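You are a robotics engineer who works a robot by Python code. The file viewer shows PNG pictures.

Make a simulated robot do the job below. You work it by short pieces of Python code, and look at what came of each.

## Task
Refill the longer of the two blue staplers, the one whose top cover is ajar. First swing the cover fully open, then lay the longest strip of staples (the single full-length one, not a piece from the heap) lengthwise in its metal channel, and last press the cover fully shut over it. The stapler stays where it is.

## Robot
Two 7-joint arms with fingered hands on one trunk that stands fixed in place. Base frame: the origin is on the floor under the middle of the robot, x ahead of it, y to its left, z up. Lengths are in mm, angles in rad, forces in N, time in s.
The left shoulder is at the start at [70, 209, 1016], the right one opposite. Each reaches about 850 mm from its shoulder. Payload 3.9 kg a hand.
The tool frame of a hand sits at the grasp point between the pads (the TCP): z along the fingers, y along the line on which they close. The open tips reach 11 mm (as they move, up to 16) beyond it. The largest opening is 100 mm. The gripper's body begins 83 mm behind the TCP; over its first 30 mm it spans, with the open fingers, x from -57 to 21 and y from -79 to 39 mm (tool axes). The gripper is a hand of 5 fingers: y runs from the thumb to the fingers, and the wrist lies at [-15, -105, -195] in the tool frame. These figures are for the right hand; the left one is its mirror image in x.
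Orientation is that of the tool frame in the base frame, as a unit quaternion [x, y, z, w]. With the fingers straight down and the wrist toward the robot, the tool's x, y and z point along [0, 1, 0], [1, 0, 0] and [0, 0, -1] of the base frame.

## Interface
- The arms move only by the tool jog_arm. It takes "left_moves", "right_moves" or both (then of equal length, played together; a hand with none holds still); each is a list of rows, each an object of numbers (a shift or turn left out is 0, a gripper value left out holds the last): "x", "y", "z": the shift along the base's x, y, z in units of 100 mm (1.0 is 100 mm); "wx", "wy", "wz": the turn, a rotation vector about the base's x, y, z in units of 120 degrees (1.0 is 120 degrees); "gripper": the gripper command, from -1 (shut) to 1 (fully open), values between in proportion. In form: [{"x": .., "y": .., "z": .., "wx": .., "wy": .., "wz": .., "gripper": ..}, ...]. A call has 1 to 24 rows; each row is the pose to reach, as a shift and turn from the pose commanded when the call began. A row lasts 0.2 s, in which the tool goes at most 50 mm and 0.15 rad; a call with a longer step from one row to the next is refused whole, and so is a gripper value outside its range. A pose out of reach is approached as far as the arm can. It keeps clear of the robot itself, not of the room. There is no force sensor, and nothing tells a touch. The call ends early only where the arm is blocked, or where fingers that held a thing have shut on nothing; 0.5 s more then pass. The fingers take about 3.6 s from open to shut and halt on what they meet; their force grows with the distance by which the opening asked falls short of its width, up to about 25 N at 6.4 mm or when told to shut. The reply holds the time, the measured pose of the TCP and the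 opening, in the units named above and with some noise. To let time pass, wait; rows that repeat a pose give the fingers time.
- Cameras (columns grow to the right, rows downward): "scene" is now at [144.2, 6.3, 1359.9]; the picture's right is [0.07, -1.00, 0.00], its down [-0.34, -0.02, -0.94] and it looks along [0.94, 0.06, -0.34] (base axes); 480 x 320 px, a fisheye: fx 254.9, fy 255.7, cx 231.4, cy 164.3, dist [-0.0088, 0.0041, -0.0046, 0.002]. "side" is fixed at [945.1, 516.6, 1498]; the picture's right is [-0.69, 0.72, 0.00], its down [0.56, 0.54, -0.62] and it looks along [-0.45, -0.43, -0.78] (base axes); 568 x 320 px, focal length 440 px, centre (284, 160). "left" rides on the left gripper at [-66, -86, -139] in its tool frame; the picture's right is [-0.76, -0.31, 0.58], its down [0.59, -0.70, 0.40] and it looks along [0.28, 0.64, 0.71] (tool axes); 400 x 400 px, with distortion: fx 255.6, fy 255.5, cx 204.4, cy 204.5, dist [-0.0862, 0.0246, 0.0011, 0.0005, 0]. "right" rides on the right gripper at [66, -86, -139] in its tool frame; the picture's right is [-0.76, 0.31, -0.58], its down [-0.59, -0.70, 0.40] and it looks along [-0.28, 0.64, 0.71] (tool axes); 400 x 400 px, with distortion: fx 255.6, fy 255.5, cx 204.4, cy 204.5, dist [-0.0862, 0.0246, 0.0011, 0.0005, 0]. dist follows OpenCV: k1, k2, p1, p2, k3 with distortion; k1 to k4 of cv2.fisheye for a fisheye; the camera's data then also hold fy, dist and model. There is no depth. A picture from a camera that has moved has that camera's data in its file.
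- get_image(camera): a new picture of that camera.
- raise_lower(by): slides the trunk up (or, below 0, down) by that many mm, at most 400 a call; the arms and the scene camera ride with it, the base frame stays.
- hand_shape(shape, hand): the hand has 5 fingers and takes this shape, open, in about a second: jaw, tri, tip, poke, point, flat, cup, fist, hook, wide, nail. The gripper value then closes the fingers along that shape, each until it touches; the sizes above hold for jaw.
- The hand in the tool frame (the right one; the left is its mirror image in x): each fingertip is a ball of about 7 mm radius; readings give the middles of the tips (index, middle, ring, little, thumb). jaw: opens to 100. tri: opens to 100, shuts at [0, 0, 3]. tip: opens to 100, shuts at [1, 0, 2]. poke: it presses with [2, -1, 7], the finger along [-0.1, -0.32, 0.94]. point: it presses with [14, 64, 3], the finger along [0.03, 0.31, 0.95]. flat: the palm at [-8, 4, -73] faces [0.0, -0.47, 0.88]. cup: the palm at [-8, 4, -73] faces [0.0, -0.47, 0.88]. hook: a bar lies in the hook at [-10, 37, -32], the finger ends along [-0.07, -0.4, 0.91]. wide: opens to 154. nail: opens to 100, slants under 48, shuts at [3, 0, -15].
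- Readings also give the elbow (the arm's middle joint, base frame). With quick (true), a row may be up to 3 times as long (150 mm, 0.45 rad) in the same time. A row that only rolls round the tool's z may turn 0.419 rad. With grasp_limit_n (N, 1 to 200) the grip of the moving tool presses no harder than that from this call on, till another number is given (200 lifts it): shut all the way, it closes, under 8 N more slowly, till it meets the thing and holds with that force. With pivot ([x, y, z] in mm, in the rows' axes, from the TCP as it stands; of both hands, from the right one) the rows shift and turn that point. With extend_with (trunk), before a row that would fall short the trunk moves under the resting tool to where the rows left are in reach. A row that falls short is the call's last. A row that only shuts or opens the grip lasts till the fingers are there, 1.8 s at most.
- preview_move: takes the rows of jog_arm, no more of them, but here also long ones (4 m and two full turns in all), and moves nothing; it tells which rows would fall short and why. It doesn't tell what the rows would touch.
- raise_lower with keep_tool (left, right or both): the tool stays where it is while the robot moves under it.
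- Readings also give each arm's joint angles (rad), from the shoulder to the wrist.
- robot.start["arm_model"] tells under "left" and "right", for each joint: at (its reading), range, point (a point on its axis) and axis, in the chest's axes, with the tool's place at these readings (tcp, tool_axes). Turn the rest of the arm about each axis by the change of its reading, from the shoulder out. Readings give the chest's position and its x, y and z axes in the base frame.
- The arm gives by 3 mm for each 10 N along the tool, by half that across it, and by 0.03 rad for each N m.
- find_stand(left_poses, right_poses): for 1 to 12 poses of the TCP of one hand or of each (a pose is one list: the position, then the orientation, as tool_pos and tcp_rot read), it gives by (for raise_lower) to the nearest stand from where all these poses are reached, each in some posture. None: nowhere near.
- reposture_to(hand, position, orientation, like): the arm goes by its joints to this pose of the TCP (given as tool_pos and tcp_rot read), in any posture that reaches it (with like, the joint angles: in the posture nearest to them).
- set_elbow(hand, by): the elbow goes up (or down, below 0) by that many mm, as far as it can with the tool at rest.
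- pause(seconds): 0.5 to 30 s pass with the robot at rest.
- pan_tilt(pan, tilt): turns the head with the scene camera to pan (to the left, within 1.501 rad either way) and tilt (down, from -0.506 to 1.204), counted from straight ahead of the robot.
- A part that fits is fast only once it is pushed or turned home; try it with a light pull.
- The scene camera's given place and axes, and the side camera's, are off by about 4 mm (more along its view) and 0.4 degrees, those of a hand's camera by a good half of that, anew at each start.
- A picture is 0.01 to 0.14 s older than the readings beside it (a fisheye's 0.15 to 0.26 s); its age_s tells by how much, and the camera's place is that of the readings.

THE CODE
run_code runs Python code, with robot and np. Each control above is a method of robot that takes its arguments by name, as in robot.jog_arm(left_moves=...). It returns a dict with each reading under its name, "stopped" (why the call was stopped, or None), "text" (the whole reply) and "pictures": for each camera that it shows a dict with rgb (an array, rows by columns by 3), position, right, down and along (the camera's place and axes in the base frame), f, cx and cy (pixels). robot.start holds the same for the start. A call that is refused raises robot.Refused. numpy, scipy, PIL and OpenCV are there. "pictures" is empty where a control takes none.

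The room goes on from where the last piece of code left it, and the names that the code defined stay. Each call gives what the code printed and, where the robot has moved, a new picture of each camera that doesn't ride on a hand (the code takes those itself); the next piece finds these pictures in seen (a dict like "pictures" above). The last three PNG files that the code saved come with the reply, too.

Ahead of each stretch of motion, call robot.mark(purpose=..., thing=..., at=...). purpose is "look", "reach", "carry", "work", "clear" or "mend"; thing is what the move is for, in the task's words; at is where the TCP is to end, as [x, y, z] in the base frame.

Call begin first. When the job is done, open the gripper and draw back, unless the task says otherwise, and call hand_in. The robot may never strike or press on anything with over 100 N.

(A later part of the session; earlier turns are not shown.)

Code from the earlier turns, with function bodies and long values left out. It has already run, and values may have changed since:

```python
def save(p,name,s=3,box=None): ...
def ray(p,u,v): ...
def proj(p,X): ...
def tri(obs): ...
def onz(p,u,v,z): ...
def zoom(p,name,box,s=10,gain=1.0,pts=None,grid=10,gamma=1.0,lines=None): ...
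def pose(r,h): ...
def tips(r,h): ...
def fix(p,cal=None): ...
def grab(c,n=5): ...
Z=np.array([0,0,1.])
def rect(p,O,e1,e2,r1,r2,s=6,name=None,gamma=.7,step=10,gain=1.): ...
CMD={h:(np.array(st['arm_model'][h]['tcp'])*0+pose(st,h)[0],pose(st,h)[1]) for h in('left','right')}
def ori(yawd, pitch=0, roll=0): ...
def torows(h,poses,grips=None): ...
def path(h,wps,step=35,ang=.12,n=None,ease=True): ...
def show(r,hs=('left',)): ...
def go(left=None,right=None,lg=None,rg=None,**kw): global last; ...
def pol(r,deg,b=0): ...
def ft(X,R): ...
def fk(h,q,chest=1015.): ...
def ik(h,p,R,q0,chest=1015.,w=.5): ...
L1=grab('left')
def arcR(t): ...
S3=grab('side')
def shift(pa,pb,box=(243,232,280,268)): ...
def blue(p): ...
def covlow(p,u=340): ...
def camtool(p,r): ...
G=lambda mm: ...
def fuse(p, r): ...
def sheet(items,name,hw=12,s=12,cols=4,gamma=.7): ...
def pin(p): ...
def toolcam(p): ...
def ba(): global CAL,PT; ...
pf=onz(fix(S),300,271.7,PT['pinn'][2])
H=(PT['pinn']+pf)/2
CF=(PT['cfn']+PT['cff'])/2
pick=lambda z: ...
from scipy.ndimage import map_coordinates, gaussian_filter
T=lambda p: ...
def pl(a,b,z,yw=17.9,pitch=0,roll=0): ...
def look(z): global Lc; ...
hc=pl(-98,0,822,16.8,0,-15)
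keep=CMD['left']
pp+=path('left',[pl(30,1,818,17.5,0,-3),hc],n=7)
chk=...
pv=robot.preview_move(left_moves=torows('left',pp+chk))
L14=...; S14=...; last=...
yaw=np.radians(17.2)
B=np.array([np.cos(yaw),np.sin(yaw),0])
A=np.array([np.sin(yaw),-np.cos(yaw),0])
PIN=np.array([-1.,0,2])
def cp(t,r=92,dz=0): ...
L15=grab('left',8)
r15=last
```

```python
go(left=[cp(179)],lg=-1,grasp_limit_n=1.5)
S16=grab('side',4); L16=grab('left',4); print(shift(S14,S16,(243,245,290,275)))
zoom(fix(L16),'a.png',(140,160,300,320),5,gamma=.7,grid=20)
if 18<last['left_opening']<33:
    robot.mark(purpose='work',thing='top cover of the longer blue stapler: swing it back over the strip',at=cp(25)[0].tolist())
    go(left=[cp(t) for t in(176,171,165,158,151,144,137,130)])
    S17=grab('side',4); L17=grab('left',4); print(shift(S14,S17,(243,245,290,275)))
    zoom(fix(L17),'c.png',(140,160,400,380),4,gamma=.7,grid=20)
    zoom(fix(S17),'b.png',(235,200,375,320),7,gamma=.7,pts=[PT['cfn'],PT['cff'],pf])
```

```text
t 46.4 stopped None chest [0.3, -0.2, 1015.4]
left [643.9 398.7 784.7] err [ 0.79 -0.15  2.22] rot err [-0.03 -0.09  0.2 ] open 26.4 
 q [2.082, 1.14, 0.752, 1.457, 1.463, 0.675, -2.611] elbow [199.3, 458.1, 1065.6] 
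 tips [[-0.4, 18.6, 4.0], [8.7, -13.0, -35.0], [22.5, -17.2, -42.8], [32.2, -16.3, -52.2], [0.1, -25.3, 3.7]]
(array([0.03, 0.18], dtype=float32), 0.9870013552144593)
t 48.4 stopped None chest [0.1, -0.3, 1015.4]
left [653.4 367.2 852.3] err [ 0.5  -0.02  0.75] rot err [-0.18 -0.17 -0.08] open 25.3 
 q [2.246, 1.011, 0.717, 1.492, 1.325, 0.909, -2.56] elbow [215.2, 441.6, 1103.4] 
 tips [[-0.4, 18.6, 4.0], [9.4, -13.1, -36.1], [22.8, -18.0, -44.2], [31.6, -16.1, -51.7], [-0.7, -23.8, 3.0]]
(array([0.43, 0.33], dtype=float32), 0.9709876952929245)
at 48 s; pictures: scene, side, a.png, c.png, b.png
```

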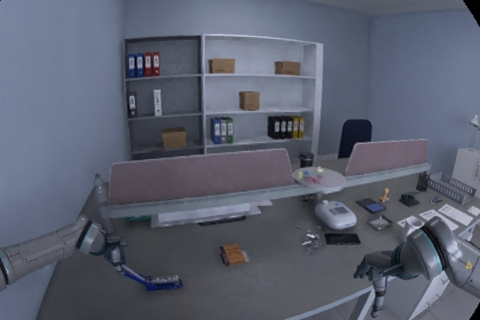

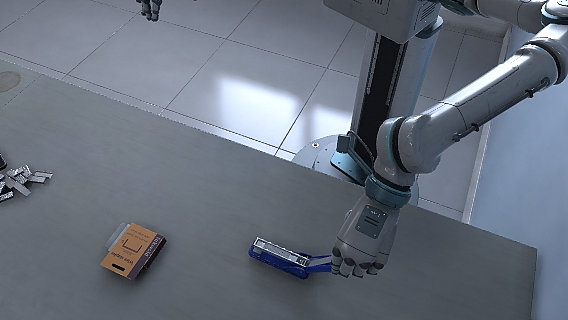

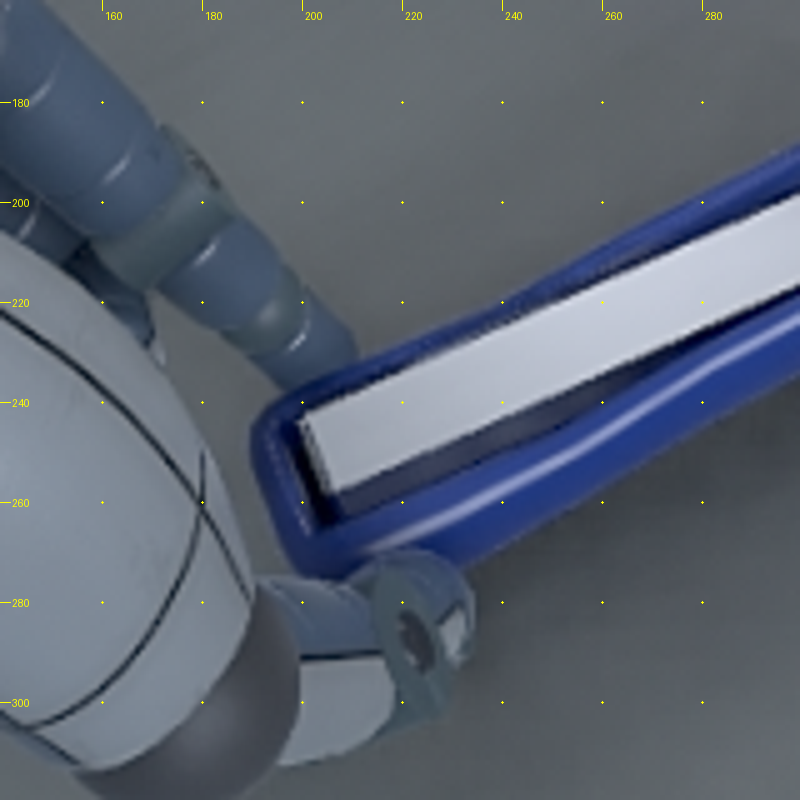

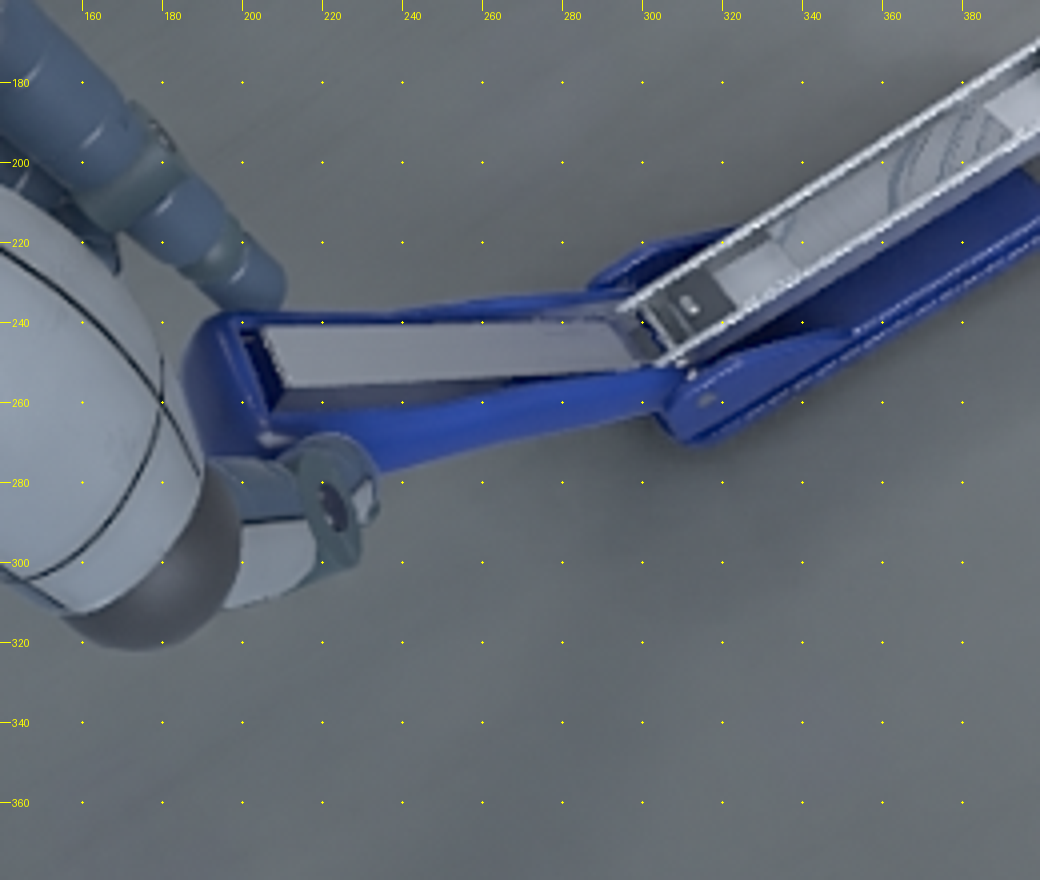

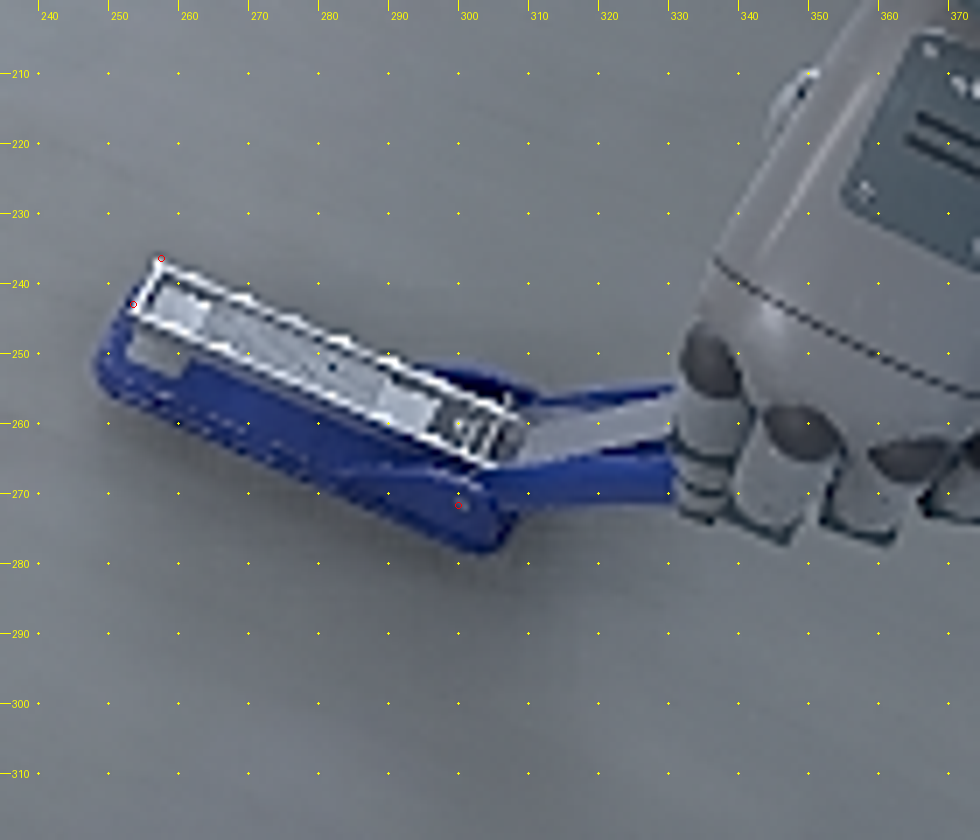

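```python
go(left=[cp(t) for t in(125,119,113,107,101,95,89,83,77)])
S18=grab('side',4); L18=grab('left',4); print(shift(S14,S18,(243,245,290,275)))
zoom(fix(L18),'c.png',(140,160,400,380),4,gamma=.7,grid=20)
zoom(fix(S18),'b.png',(235,200,375,320),7,gamma=.7,pts=[PT['cfn'],PT['cff'],pf])
```

```text
t: 50.1
left_tool_pos: [671.1, 308.2, 873.5]
left_tcp_rot: [0.593, 0.805, 0.001, -0.005]
left_opening: 15.2
left_shape: tip
left_fingertips: [[-1.4, 9.8, 2.1], [9.2, -12.2, -32.9], [23.1, -16.1, -41.6], [32.2, -16.5, -49.1], [0.4, -16.1, 3.1]]
left_joint angles: [2.238, 0.791, 0.742, 1.457, 1.251, 1.052, -2.468]
left_elbow: [256.0, 398.8, 1133.9]
right_tool_pos: [485.5, -249.6, 958.3]
right_tcp_rot: [0.706, 0.708, -0.003, 0.0]
right_opening: 99.8
right_shape: jaw
right_fingertips: [[6.2, 55.0, -0.1], [-11.1, 56.6, 3.9], [-28.7, 57.0, -0.4], [-42.3, 52.7, -20.7], [-0.4, -58.2, 2.7]]
right_joint angles: [2.695, 1.314, 0.819, 2.18, 1.063, 1.511, -2.754]
right_elbow: [128.9, -480.9, 1092.4]
left joints allow a turn about the tool's z of: [0.349, -1.571]
trunk travel left (down, up): [-657.0, 183.0]
chest position: [0.4, -0.5, 1015.4]
chest axes: [[1.0, 0.0, -0.0003], [0.0, 1.0, 0.0004], [0.0003, -0.0004, 1.0]]
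head pan, tilt: [0.066, 0.346]
stopped in row 8 (left hand): the held thing left the tool; the commanded pose is now the measured one
t 50.1 stopped stopped in row 8 (left hand): the held thing left the tool; the commanded pose is now the measured one chest [0.4, -0.5, 1015.4]
left [671.1 308.2 873.5] err [-5.49 17.54  2.62] rot err [-1.78 -0.29  0.05] open 15.2 
 q [2.238, 0.791, 0.742, 1.457, 1.251, 1.052, -2.468] elbow [256.0, 398.8, 1133.9] 
 tips [[-1.4, 9.8, 2.1], [9.2, -12.2, -32.9], [23.1, -16.1, -41.6], [32.2, -16.5, -49.1], [0.4, -16.1, 3.1]]
(array([ 0.44, -0.05], dtype=float32), 0.9668589695971961)
at 51 s; pictures: scene, side, c.png, b.png
```

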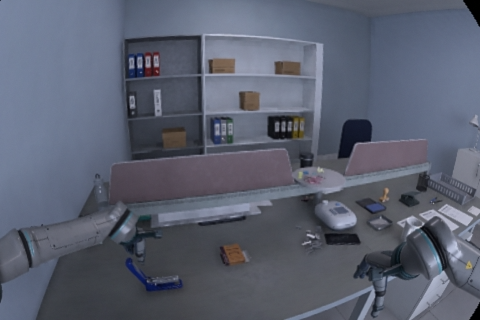

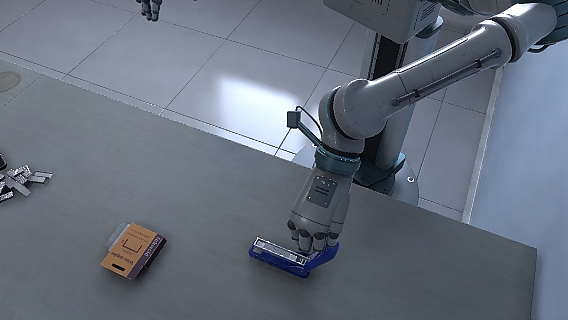

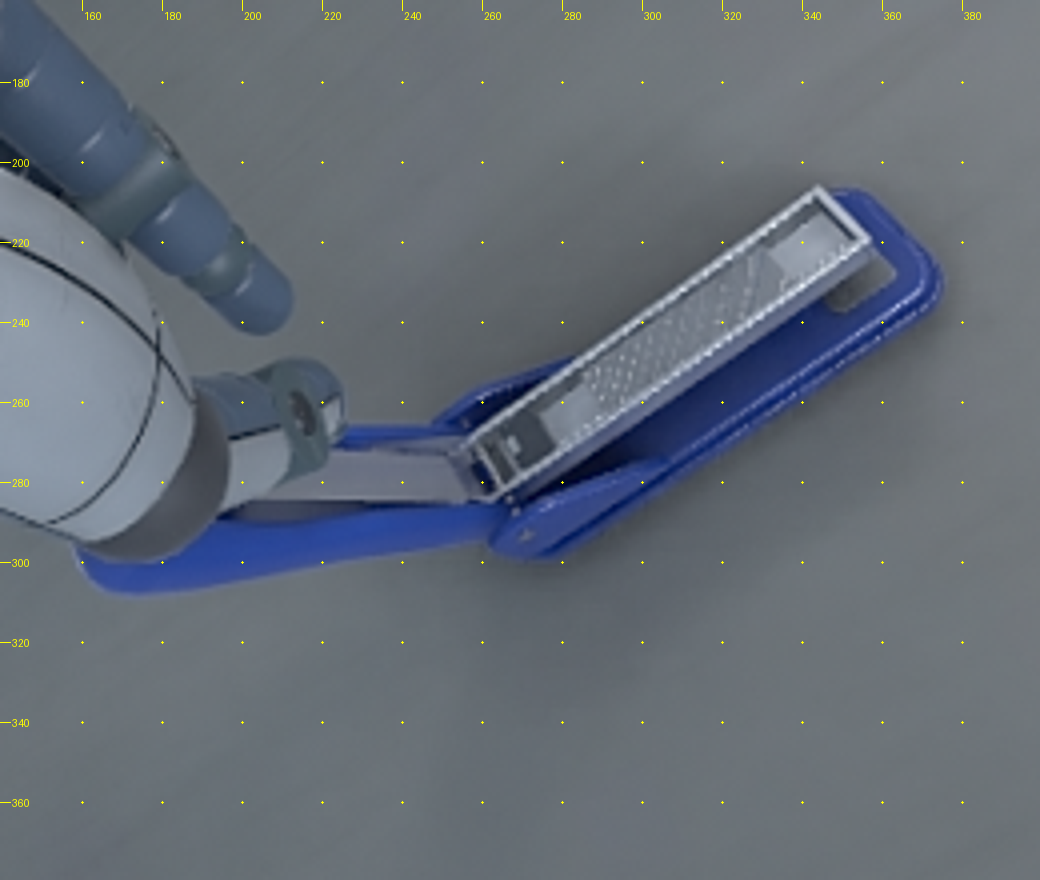

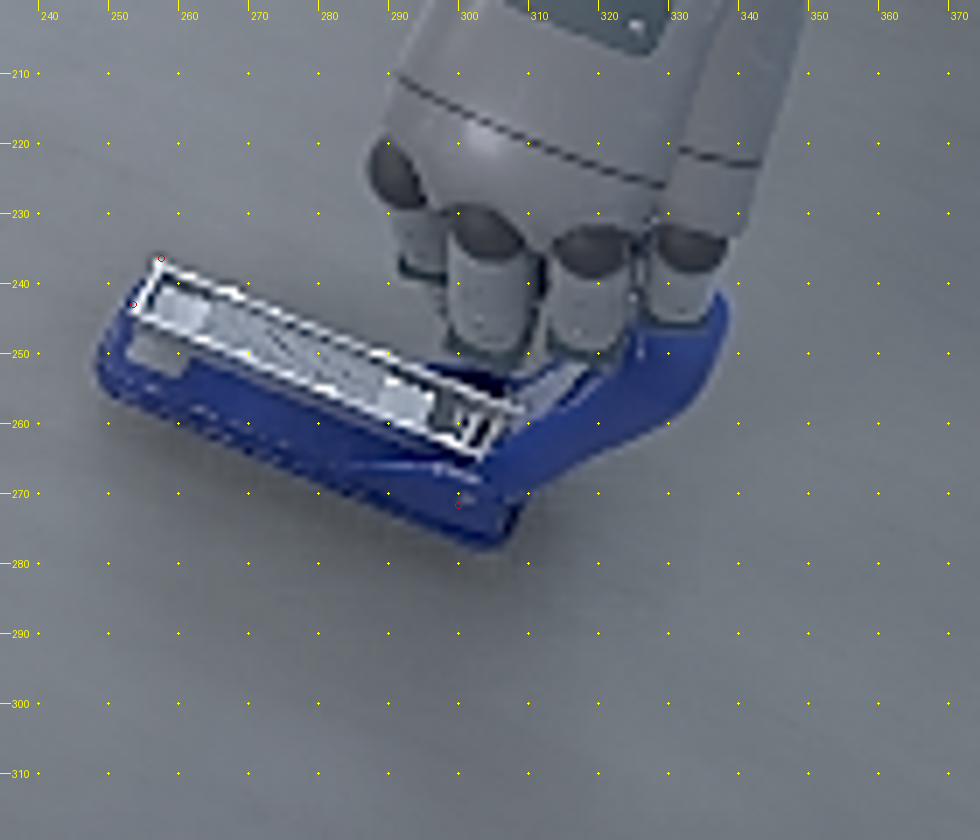

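```python
CMD['left']=pose(last,'left'); r18=last; fuse(L18,r18)
S18=grab('side',8)
pf2=onz(fix(S18),301.3,270.7,779.2); cf2=(onz(fix(S18),257.4,237,785)+onz(fix(S18),253.5,244,785))/2
H=pf2-16.9*B; yaw=np.arctan2((cf2-H)[0],-(cf2-H)[1]); print(pf2-pf,cf2-CF,np.degrees(yaw))
B=np.array([np.cos(yaw),np.sin(yaw),0]); A=np.array([np.sin(yaw),-np.cos(yaw),0]); H=pf2-16.9*B; YW=np.degrees(yaw)
rect(fix(S18),H+14*B,A,Z,(-100,60),(-40,130),s=5,name='a.png',gamma=.6)
rect(fix(L18),H+5.8*Z,A,B,(-30,120),(-30,30),s=7,name='b.png',gamma=.7)
Sc3=grab('scene',8); zoom(Sc3,'c.png',(110,240,200,300),12,gamma=.7,pts=[pol(108,t) for t in(100,110,120,130)]+[H,CF])
```

```text
[-2.95  0.39 -0.  ] [1.26 1.02 0.01] 19.208780809623477
at 51 s; pictures: a.png, b.png, c.png
```

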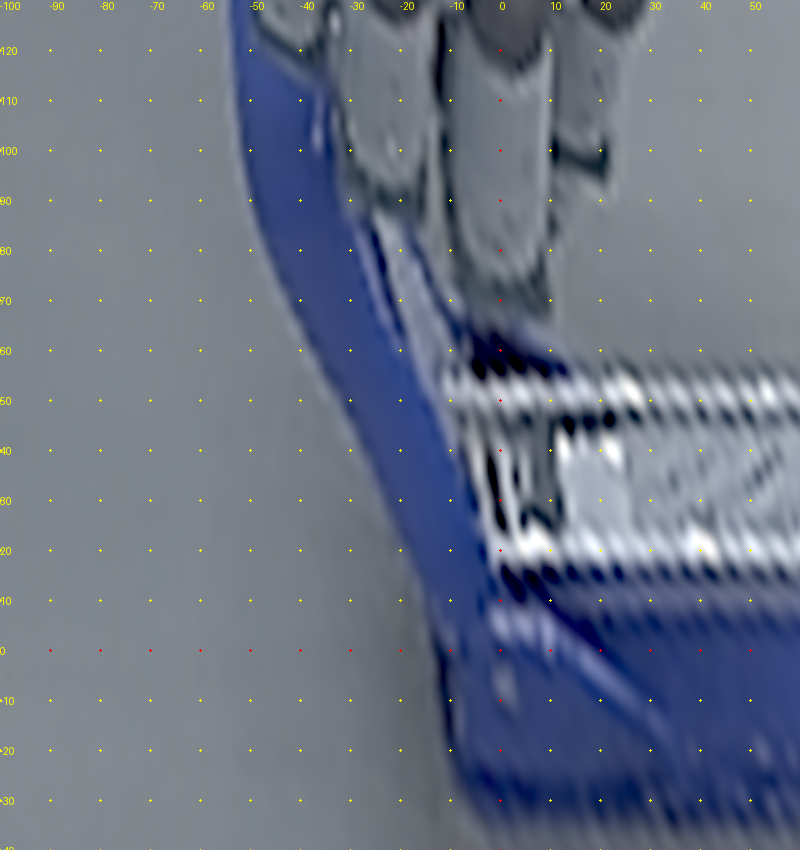

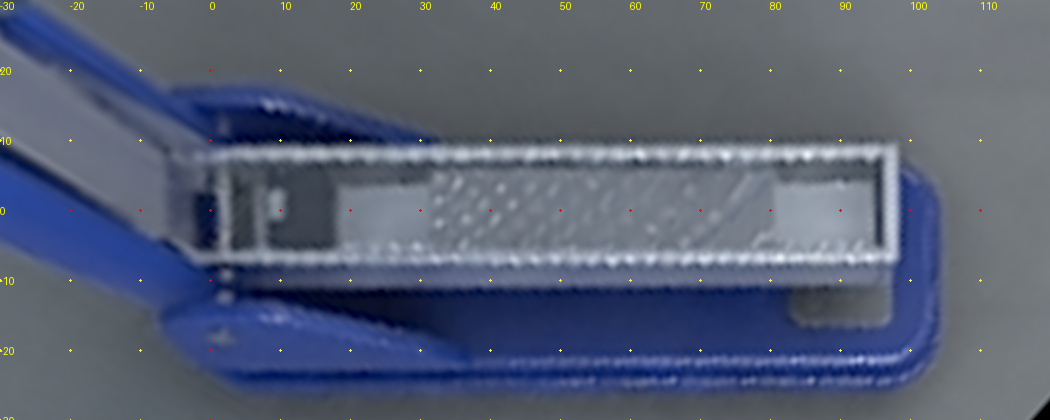

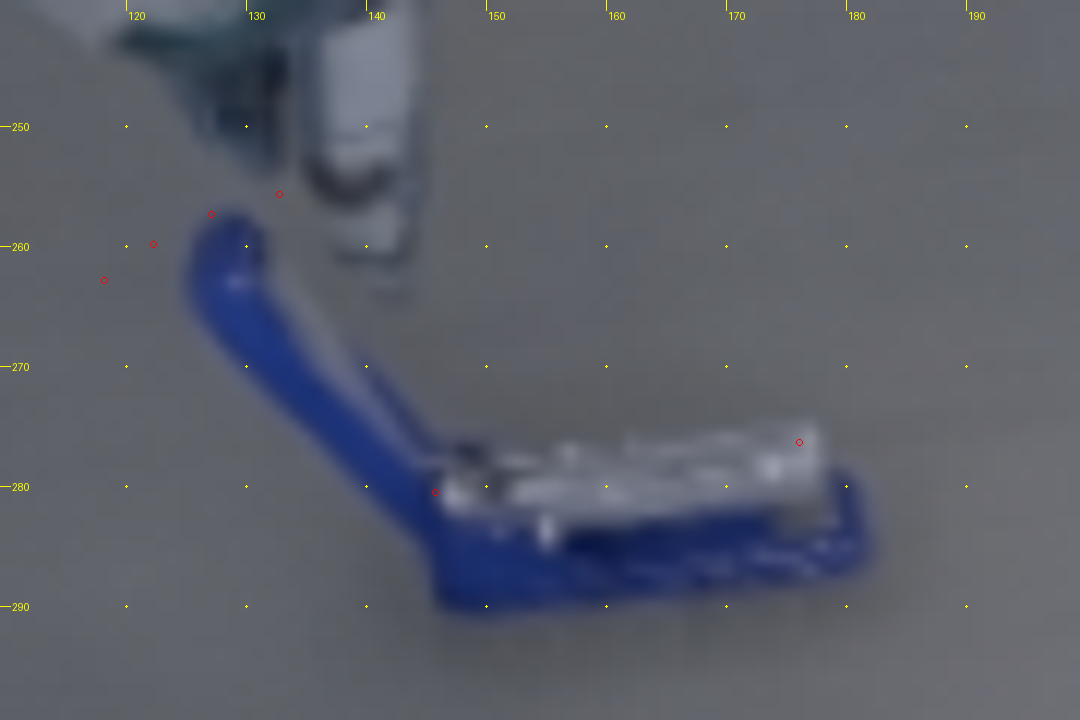

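```python
PIN=np.array([-1.,-1.5,2])
def az(a,z,roll): R=ori(YW,0,roll); return (H+a*A+z*Z-R@PIN,R)
def ps(t,r=90):
    R=ori(YW,0,np.interp(t,[15,90,130],[0,-14,-22])); return (pol(r,t)-R@PIN,R)
pp=path('left',[az(-10,120,-3),az(-40,130,-12),az(-70,118,-20),az(-71,94,-22),ps(131)],n=11)
push=[ps(t) for t in(127,123,118,113,108)]
pv=robot.preview_move(left_moves=torows('left',pp+push+[ps(t) for t in(80,50,15)]));print(pv['text'])
for p,R in pp: print(((p+R@PIN-H)@np.array([A,B,Z]).T).round(),end='')
if pv['text'].startswith('every'):
    robot.mark(purpose='mend',thing='top cover of the longer blue stapler',at=ps(108)[0].tolist())
    go(left=pp+push,lg=-1,grasp_limit_n=200)
    S19=grab('side',4); L19=grab('left',4); print(shift(S18,S19,(243,245,290,275)))
    zoom(fix(L19),'c.png',(140,160,400,380),4,gamma=.7,grid=20)
    zoom(fix(S19),'b.png',(235,200,375,320),7,gamma=.7,pts=[PT['cfn'],PT['cff'],pf2])
```

```text
every row is in reach
left fingertips at the last pose, as now bent (base frame): [[711.0, 232.0, 801.0], [684.0, 233.0, 836.0], [675.0, 245.0, 845.0], [672.0, 255.0, 853.0], [691.0, 225.0, 800.0]]
[ -2.   1. 107.][ -8.   0. 118.][-16.  -0. 124.][-27.  -0. 128.][-40.  -0. 130.][-56.   0. 127.][-69.  -0. 121.][-71.   0. 108.][-71.   0.  92.][-67.   0.  79.][-59.  -0.  68.]t 54.5 stopped None chest [0.2, -0.2, 1015.4]
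left [659.8 336.2 865.8] err [ 0.14 -1.61 -0.6 ] rot err [-0.03 -0.17 -0.07] open 0.1 
 q [2.22, 1.058, 0.791, 1.525, 1.398, 0.843, -2.468] elbow [210.0, 450.7, 1097.5] 
 tips [[-2.6, 3.8, 1.0], [8.2, -13.2, -40.6], [23.4, -19.2, -52.8], [31.9, -16.4, -59.3], [-1.3, -6.6, 3.0]]
(array([-0.04,  0.02], dtype=float32), 0.9755950240559496)
at 55 s; pictures: scene, side, c.png, b.png
```

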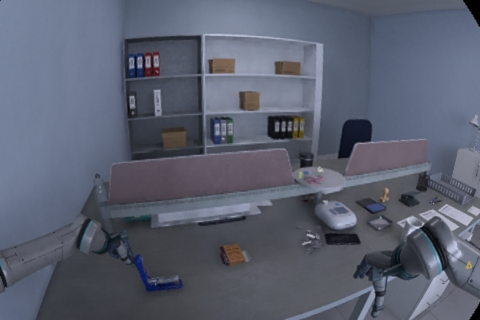

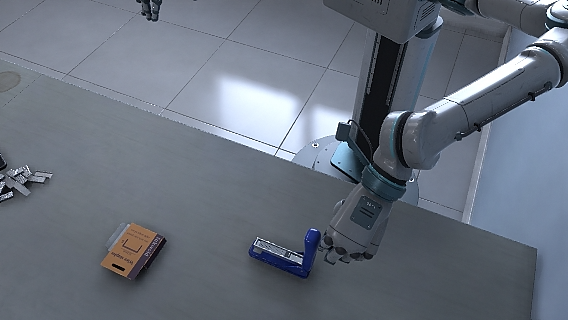

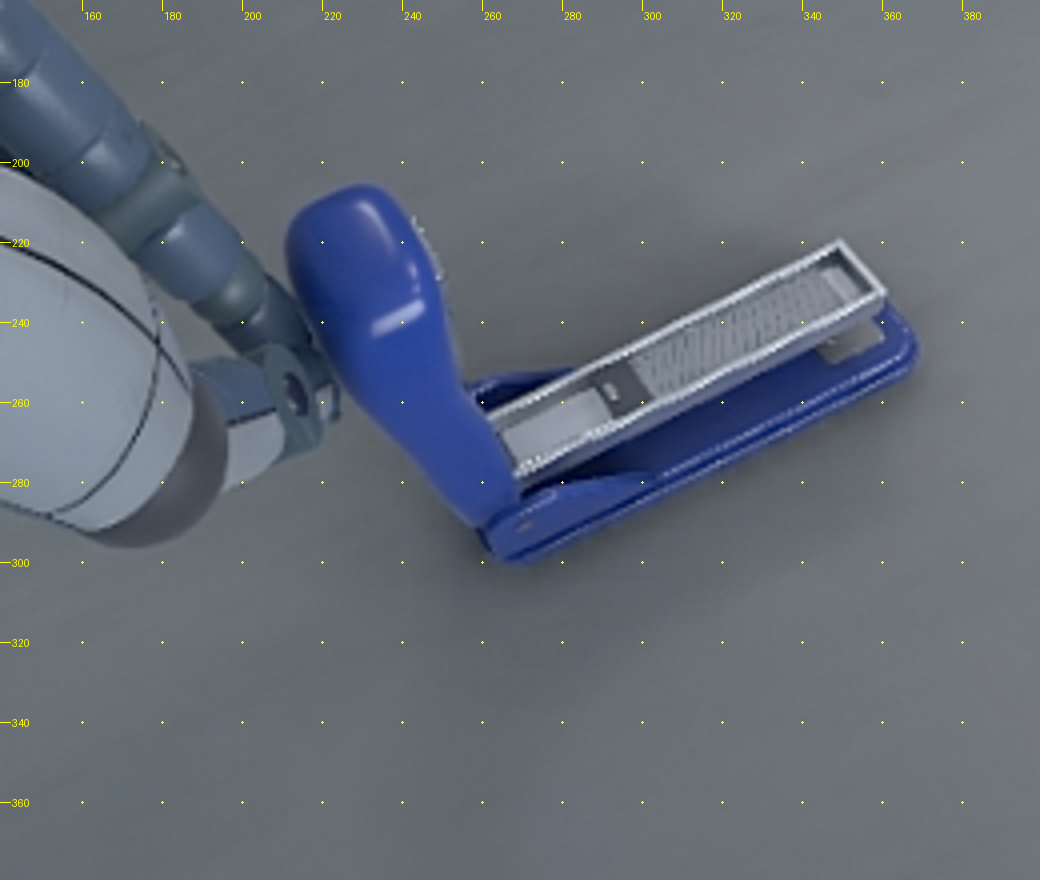

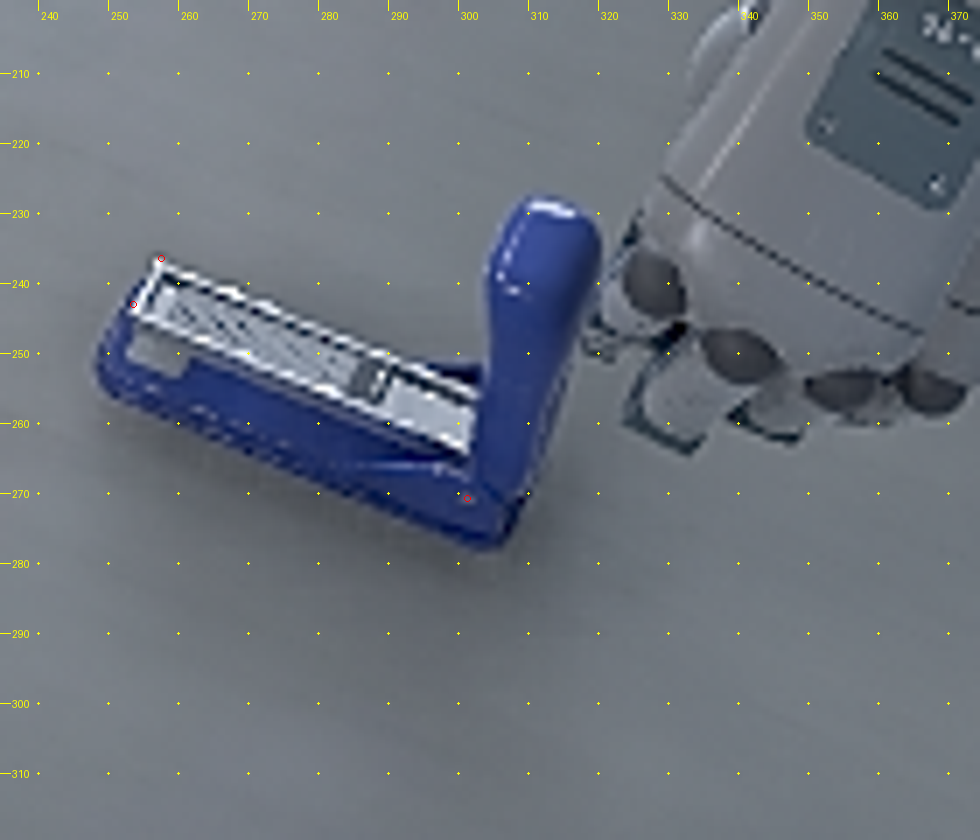

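```python
robot.mark(purpose='work',thing='top cover of the longer blue stapler: press it shut',at=ps(14)[0].tolist())
go(left=[ps(t) for t in(103,97,91,84,77,70,63)])
S20=grab('side',4); L20=grab('left',4); s,c=shift(S18,S20,(243,248,280,275)); print(s,c)
zoom(fix(S20),'a.png',(235,200,375,320),6,gamma=.7,pts=[PT['cfn'],PT['cff'],pf2])
if np.linalg.norm(s)<2:
    go(left=[ps(t) for t in(57,50,43,37,31,27,24)])
    S21=grab('side',4); L21=grab('left',6); r21=last; fuse(L21,r21)
    zoom(fix(L21),'b.png',(130,180,300,340),6,gamma=.6,grid=20)
    rect(fix(L21),H-15*B,A,Z,(20,130),(-40,60),s=8,name='c.png',gamma=.6)
```

```text
t 56.3 stopped None chest [0.3, -0.5, 1015.4]
left [682.5 270.7 860.7] err [ 0.16 -2.01 -0.51] rot err [-0.06 -0.15 -0.18] open 0.6 
 q [2.185, 0.791, 0.775, 1.473, 1.299, 0.927, -2.297] elbow [261.3, 398.6, 1124.2] 
 tips [[-2.9, 5.6, 1.5], [9.2, -13.7, -41.7], [22.8, -19.3, -48.4], [33.0, -16.9, -56.1], [0.1, -6.4, 2.8]]
[0.05 0.  ] 0.9978415663457341
t 58.0 stopped None chest [0.3, -0.3, 1015.4]
left [695.4 232.5 816.4] err [-0.63 -0.93 -1.38] rot err [-0.18 -0.16 -0.24] open 12.4 
 q [2.087, 0.593, 0.75, 1.393, 1.225, 0.955, -2.182] elbow [300.4, 355.0, 1125.0] 
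 tips [[-2.9, 5.6, 1.5], [9.2, -13.7, -41.7], [22.8, -19.3, -48.4], [33.0, -16.9, -56.1], [0.1, -6.4, 2.8]]
at 63 s; pictures: scene, side, a.png, b.png, c.png
```

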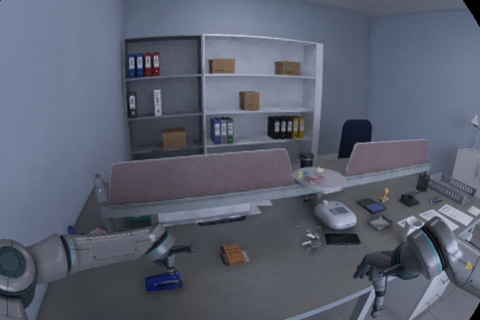

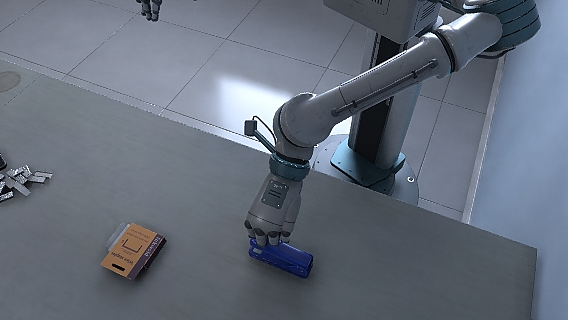

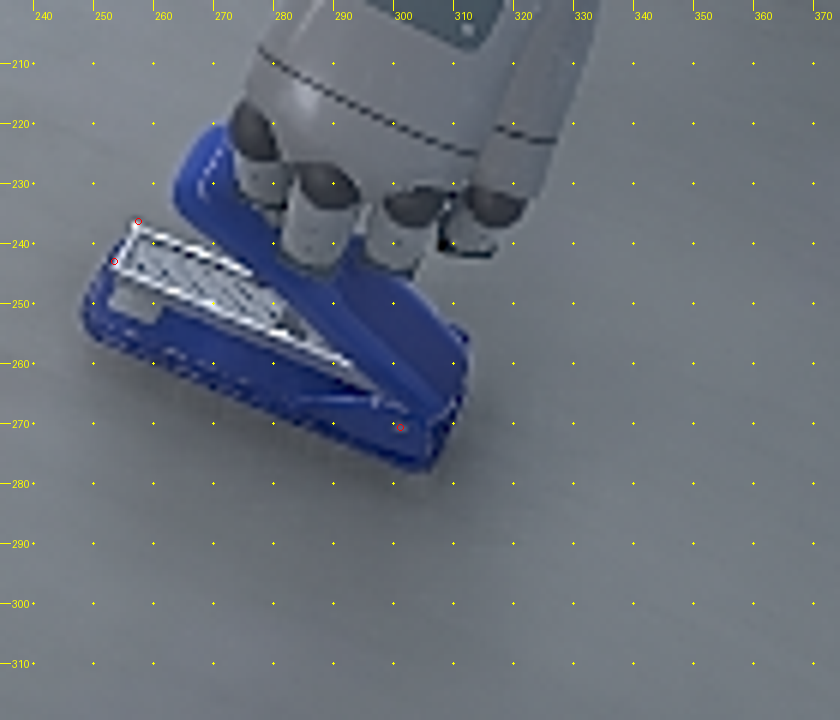

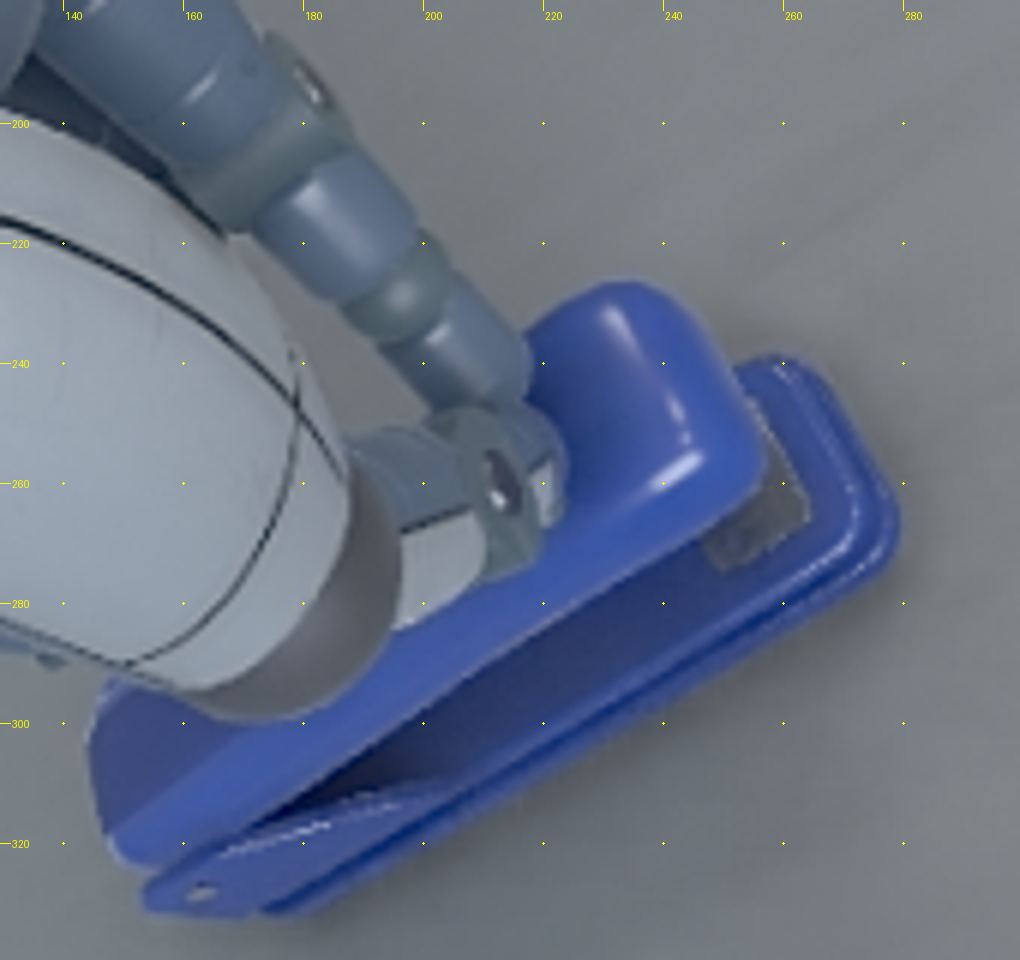

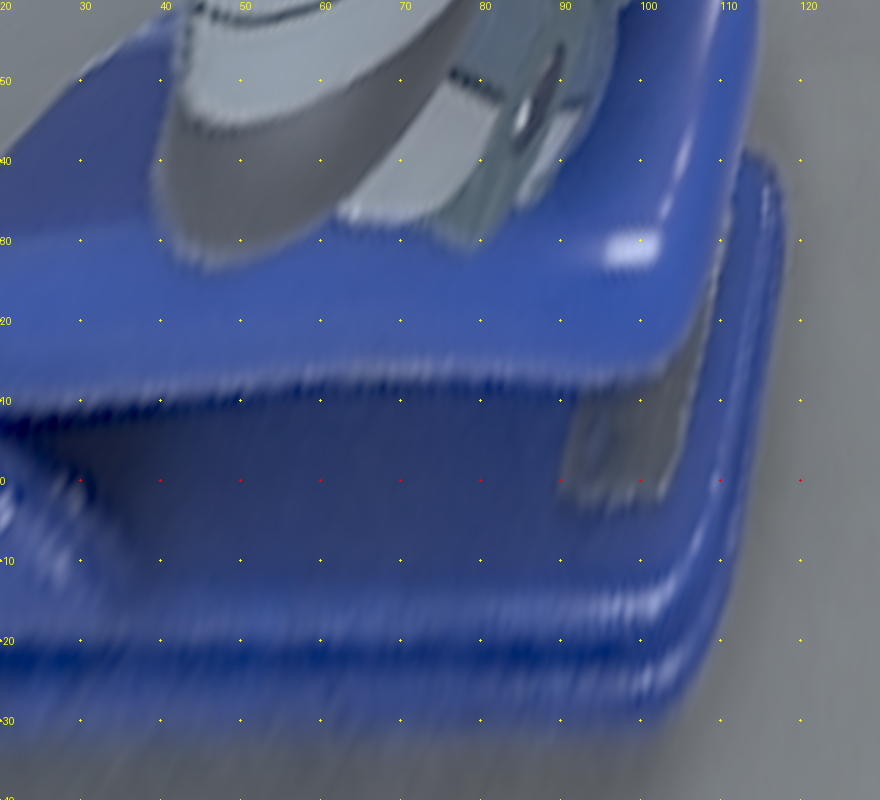

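```python
def gap(p):
    # height of the cover's lower edge over the dark groove of the base, at 60..85 mm from the hinge
    zz=np.arange(-30,20,.1); aa=np.arange(60,85,.5)
    X=H-15*B+aa[None,:,None]*A+zz[:,None,None]*Z; uv=proj(fix(p),X.reshape(-1,3))
    v=map_coordinates(p['rgb'][...,2],[uv[:,1],uv[:,0]],order=3).reshape(len(zz),-1).mean(1)
    g=zz[zz<-16][np.argmin(v[zz<-16])]; d=np.gradient(gaussian_filter(v,5)); m=zz>g+9
    return round(zz[m][np.argmax(d[m])]-g,1),round(g,1)
print(gap(L21))
def prs(z): R=ori(YW); q=H+85*A-R@PIN; q[2]=z; return (q,R)
go(left=[prs(z) for z in(814.5,811,808,805.5,803.5)])
S22=grab('side',6); L22=grab('left',6); fuse(L22,last); print(gap(L22))
zoom(fix(L22),'b.png',(130,180,300,340),6,gamma=.6,grid=20)
rect(fix(L22),H-15*B,A,Z,(20,130),(-40,60),s=8,name='c.png',gamma=.6)
zoom(fix(S22),'a.png',(235,220,325,290),10,gamma=.7)
```

```text
(np.float64(34.9), np.float64(-22.1))
t 65.8 stopped None chest [-1.5, -0.7, 1015.9]
left [696.9 228.2 805.2] err [-0.06 -2.55  1.7 ] rot err [-0.36 -0.31 -0.24] open 15.6 
 q [2.061, 0.56, 0.744, 1.367, 1.216, 0.956, -2.173] elbow [304.6, 345.3, 1115.0] 
 tips [[-2.9, 5.6, 1.5], [9.2, -13.7, -41.7], [22.8, -19.3, -48.4], [33.0, -16.9, -56.1], [-1.0, -6.0, 3.3]]
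(np.float64(26.6), np.float64(-20.5))
at 71 s; pictures: scene, side, b.png, c.png, a.png
```

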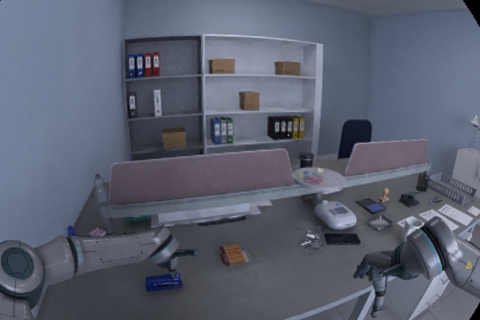

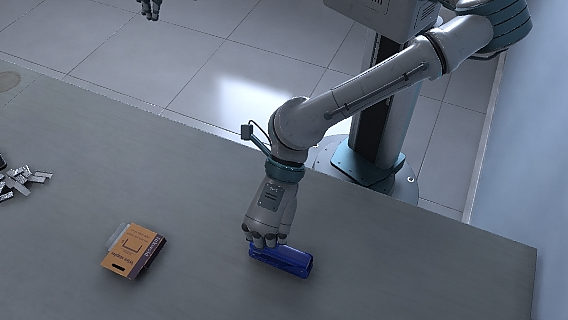

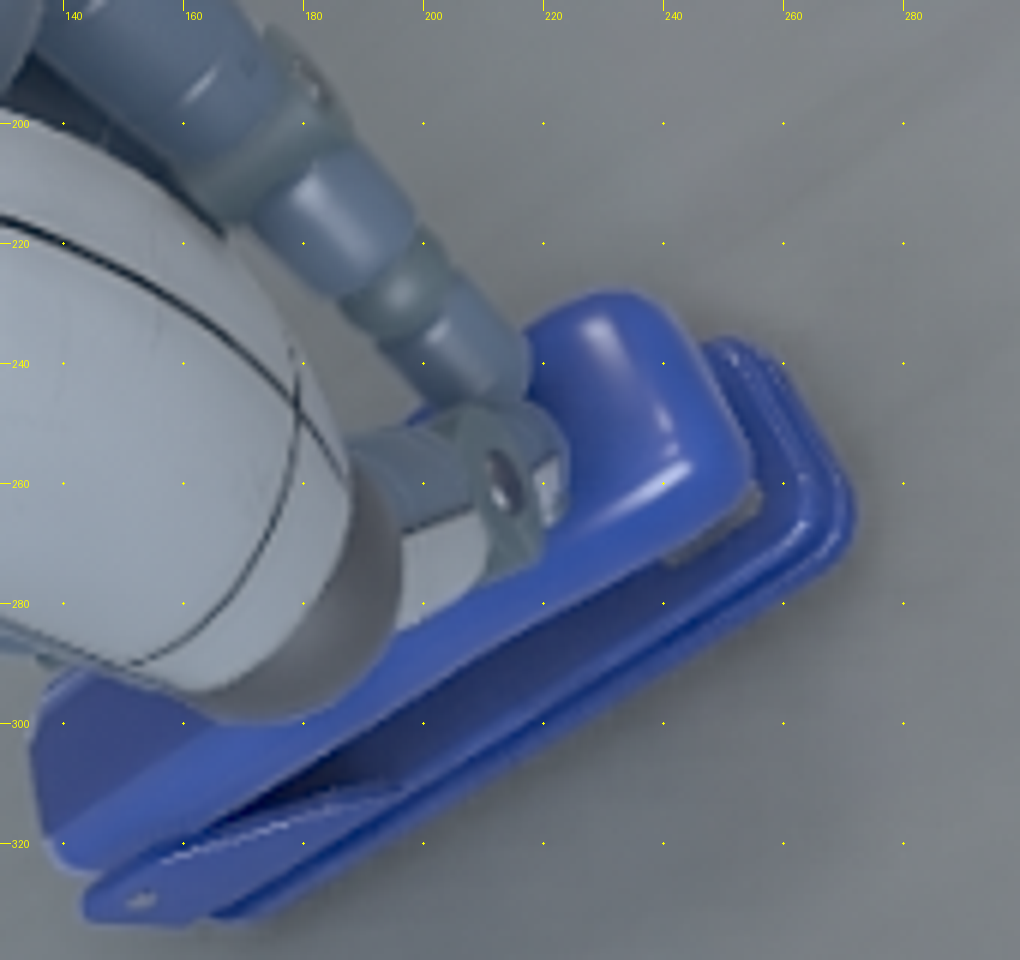

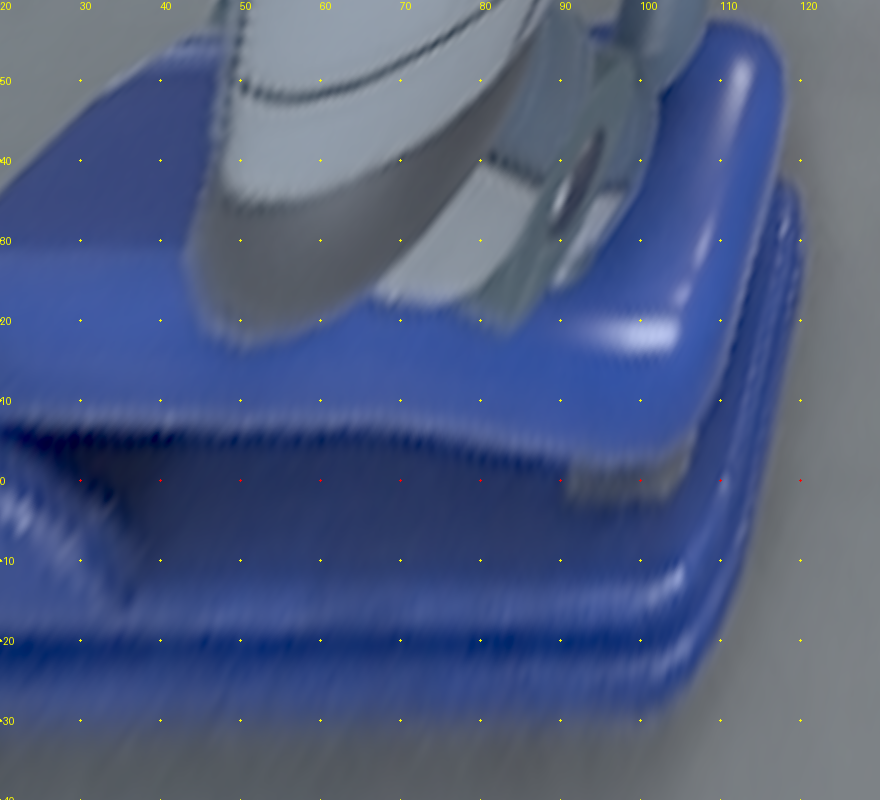

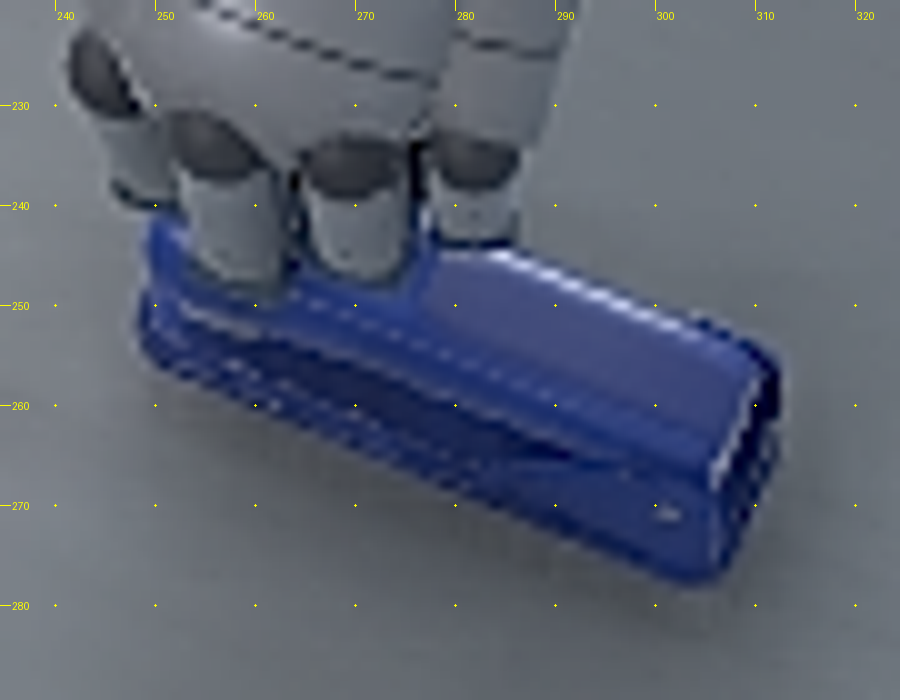

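```python
go(left=[prs(z) for z in(801.7,800)])
S23=grab('side',4); L23=grab('left',4); fuse(L23,last); print(gap(L23))
zoom(fix(L23),'b.png',(130,180,300,340),6,gamma=.6,grid=20)
rect(fix(L23),H-15*B,A,Z,(20,130),(-40,60),s=8,name='c.png',gamma=.6)
zoom(fix(S23),'a.png',(235,220,325,290),10,gamma=.7)
```

```text
t 74.0 stopped None chest [-1.8, -0.8, 1015.9]
left [695.6 229.3 804.5] err [-1.36 -1.45  4.5 ] rot err [-0.43 -0.4  -0.24] open 15.6 
 q [2.059, 0.562, 0.742, 1.37, 1.211, 0.953, -2.164] elbow [304.6, 345.3, 1115.0] 
 tips [[-2.9, 5.5, -0.3], [9.2, -13.7, -41.7], [22.8, -19.3, -48.4], [33.0, -16.9, -56.1], [-0.8, -5.3, 2.3]]
(np.float64(36.4), np.float64(-30.0))
at 78 s; pictures: scene, side, b.png, c.png, a.png
```

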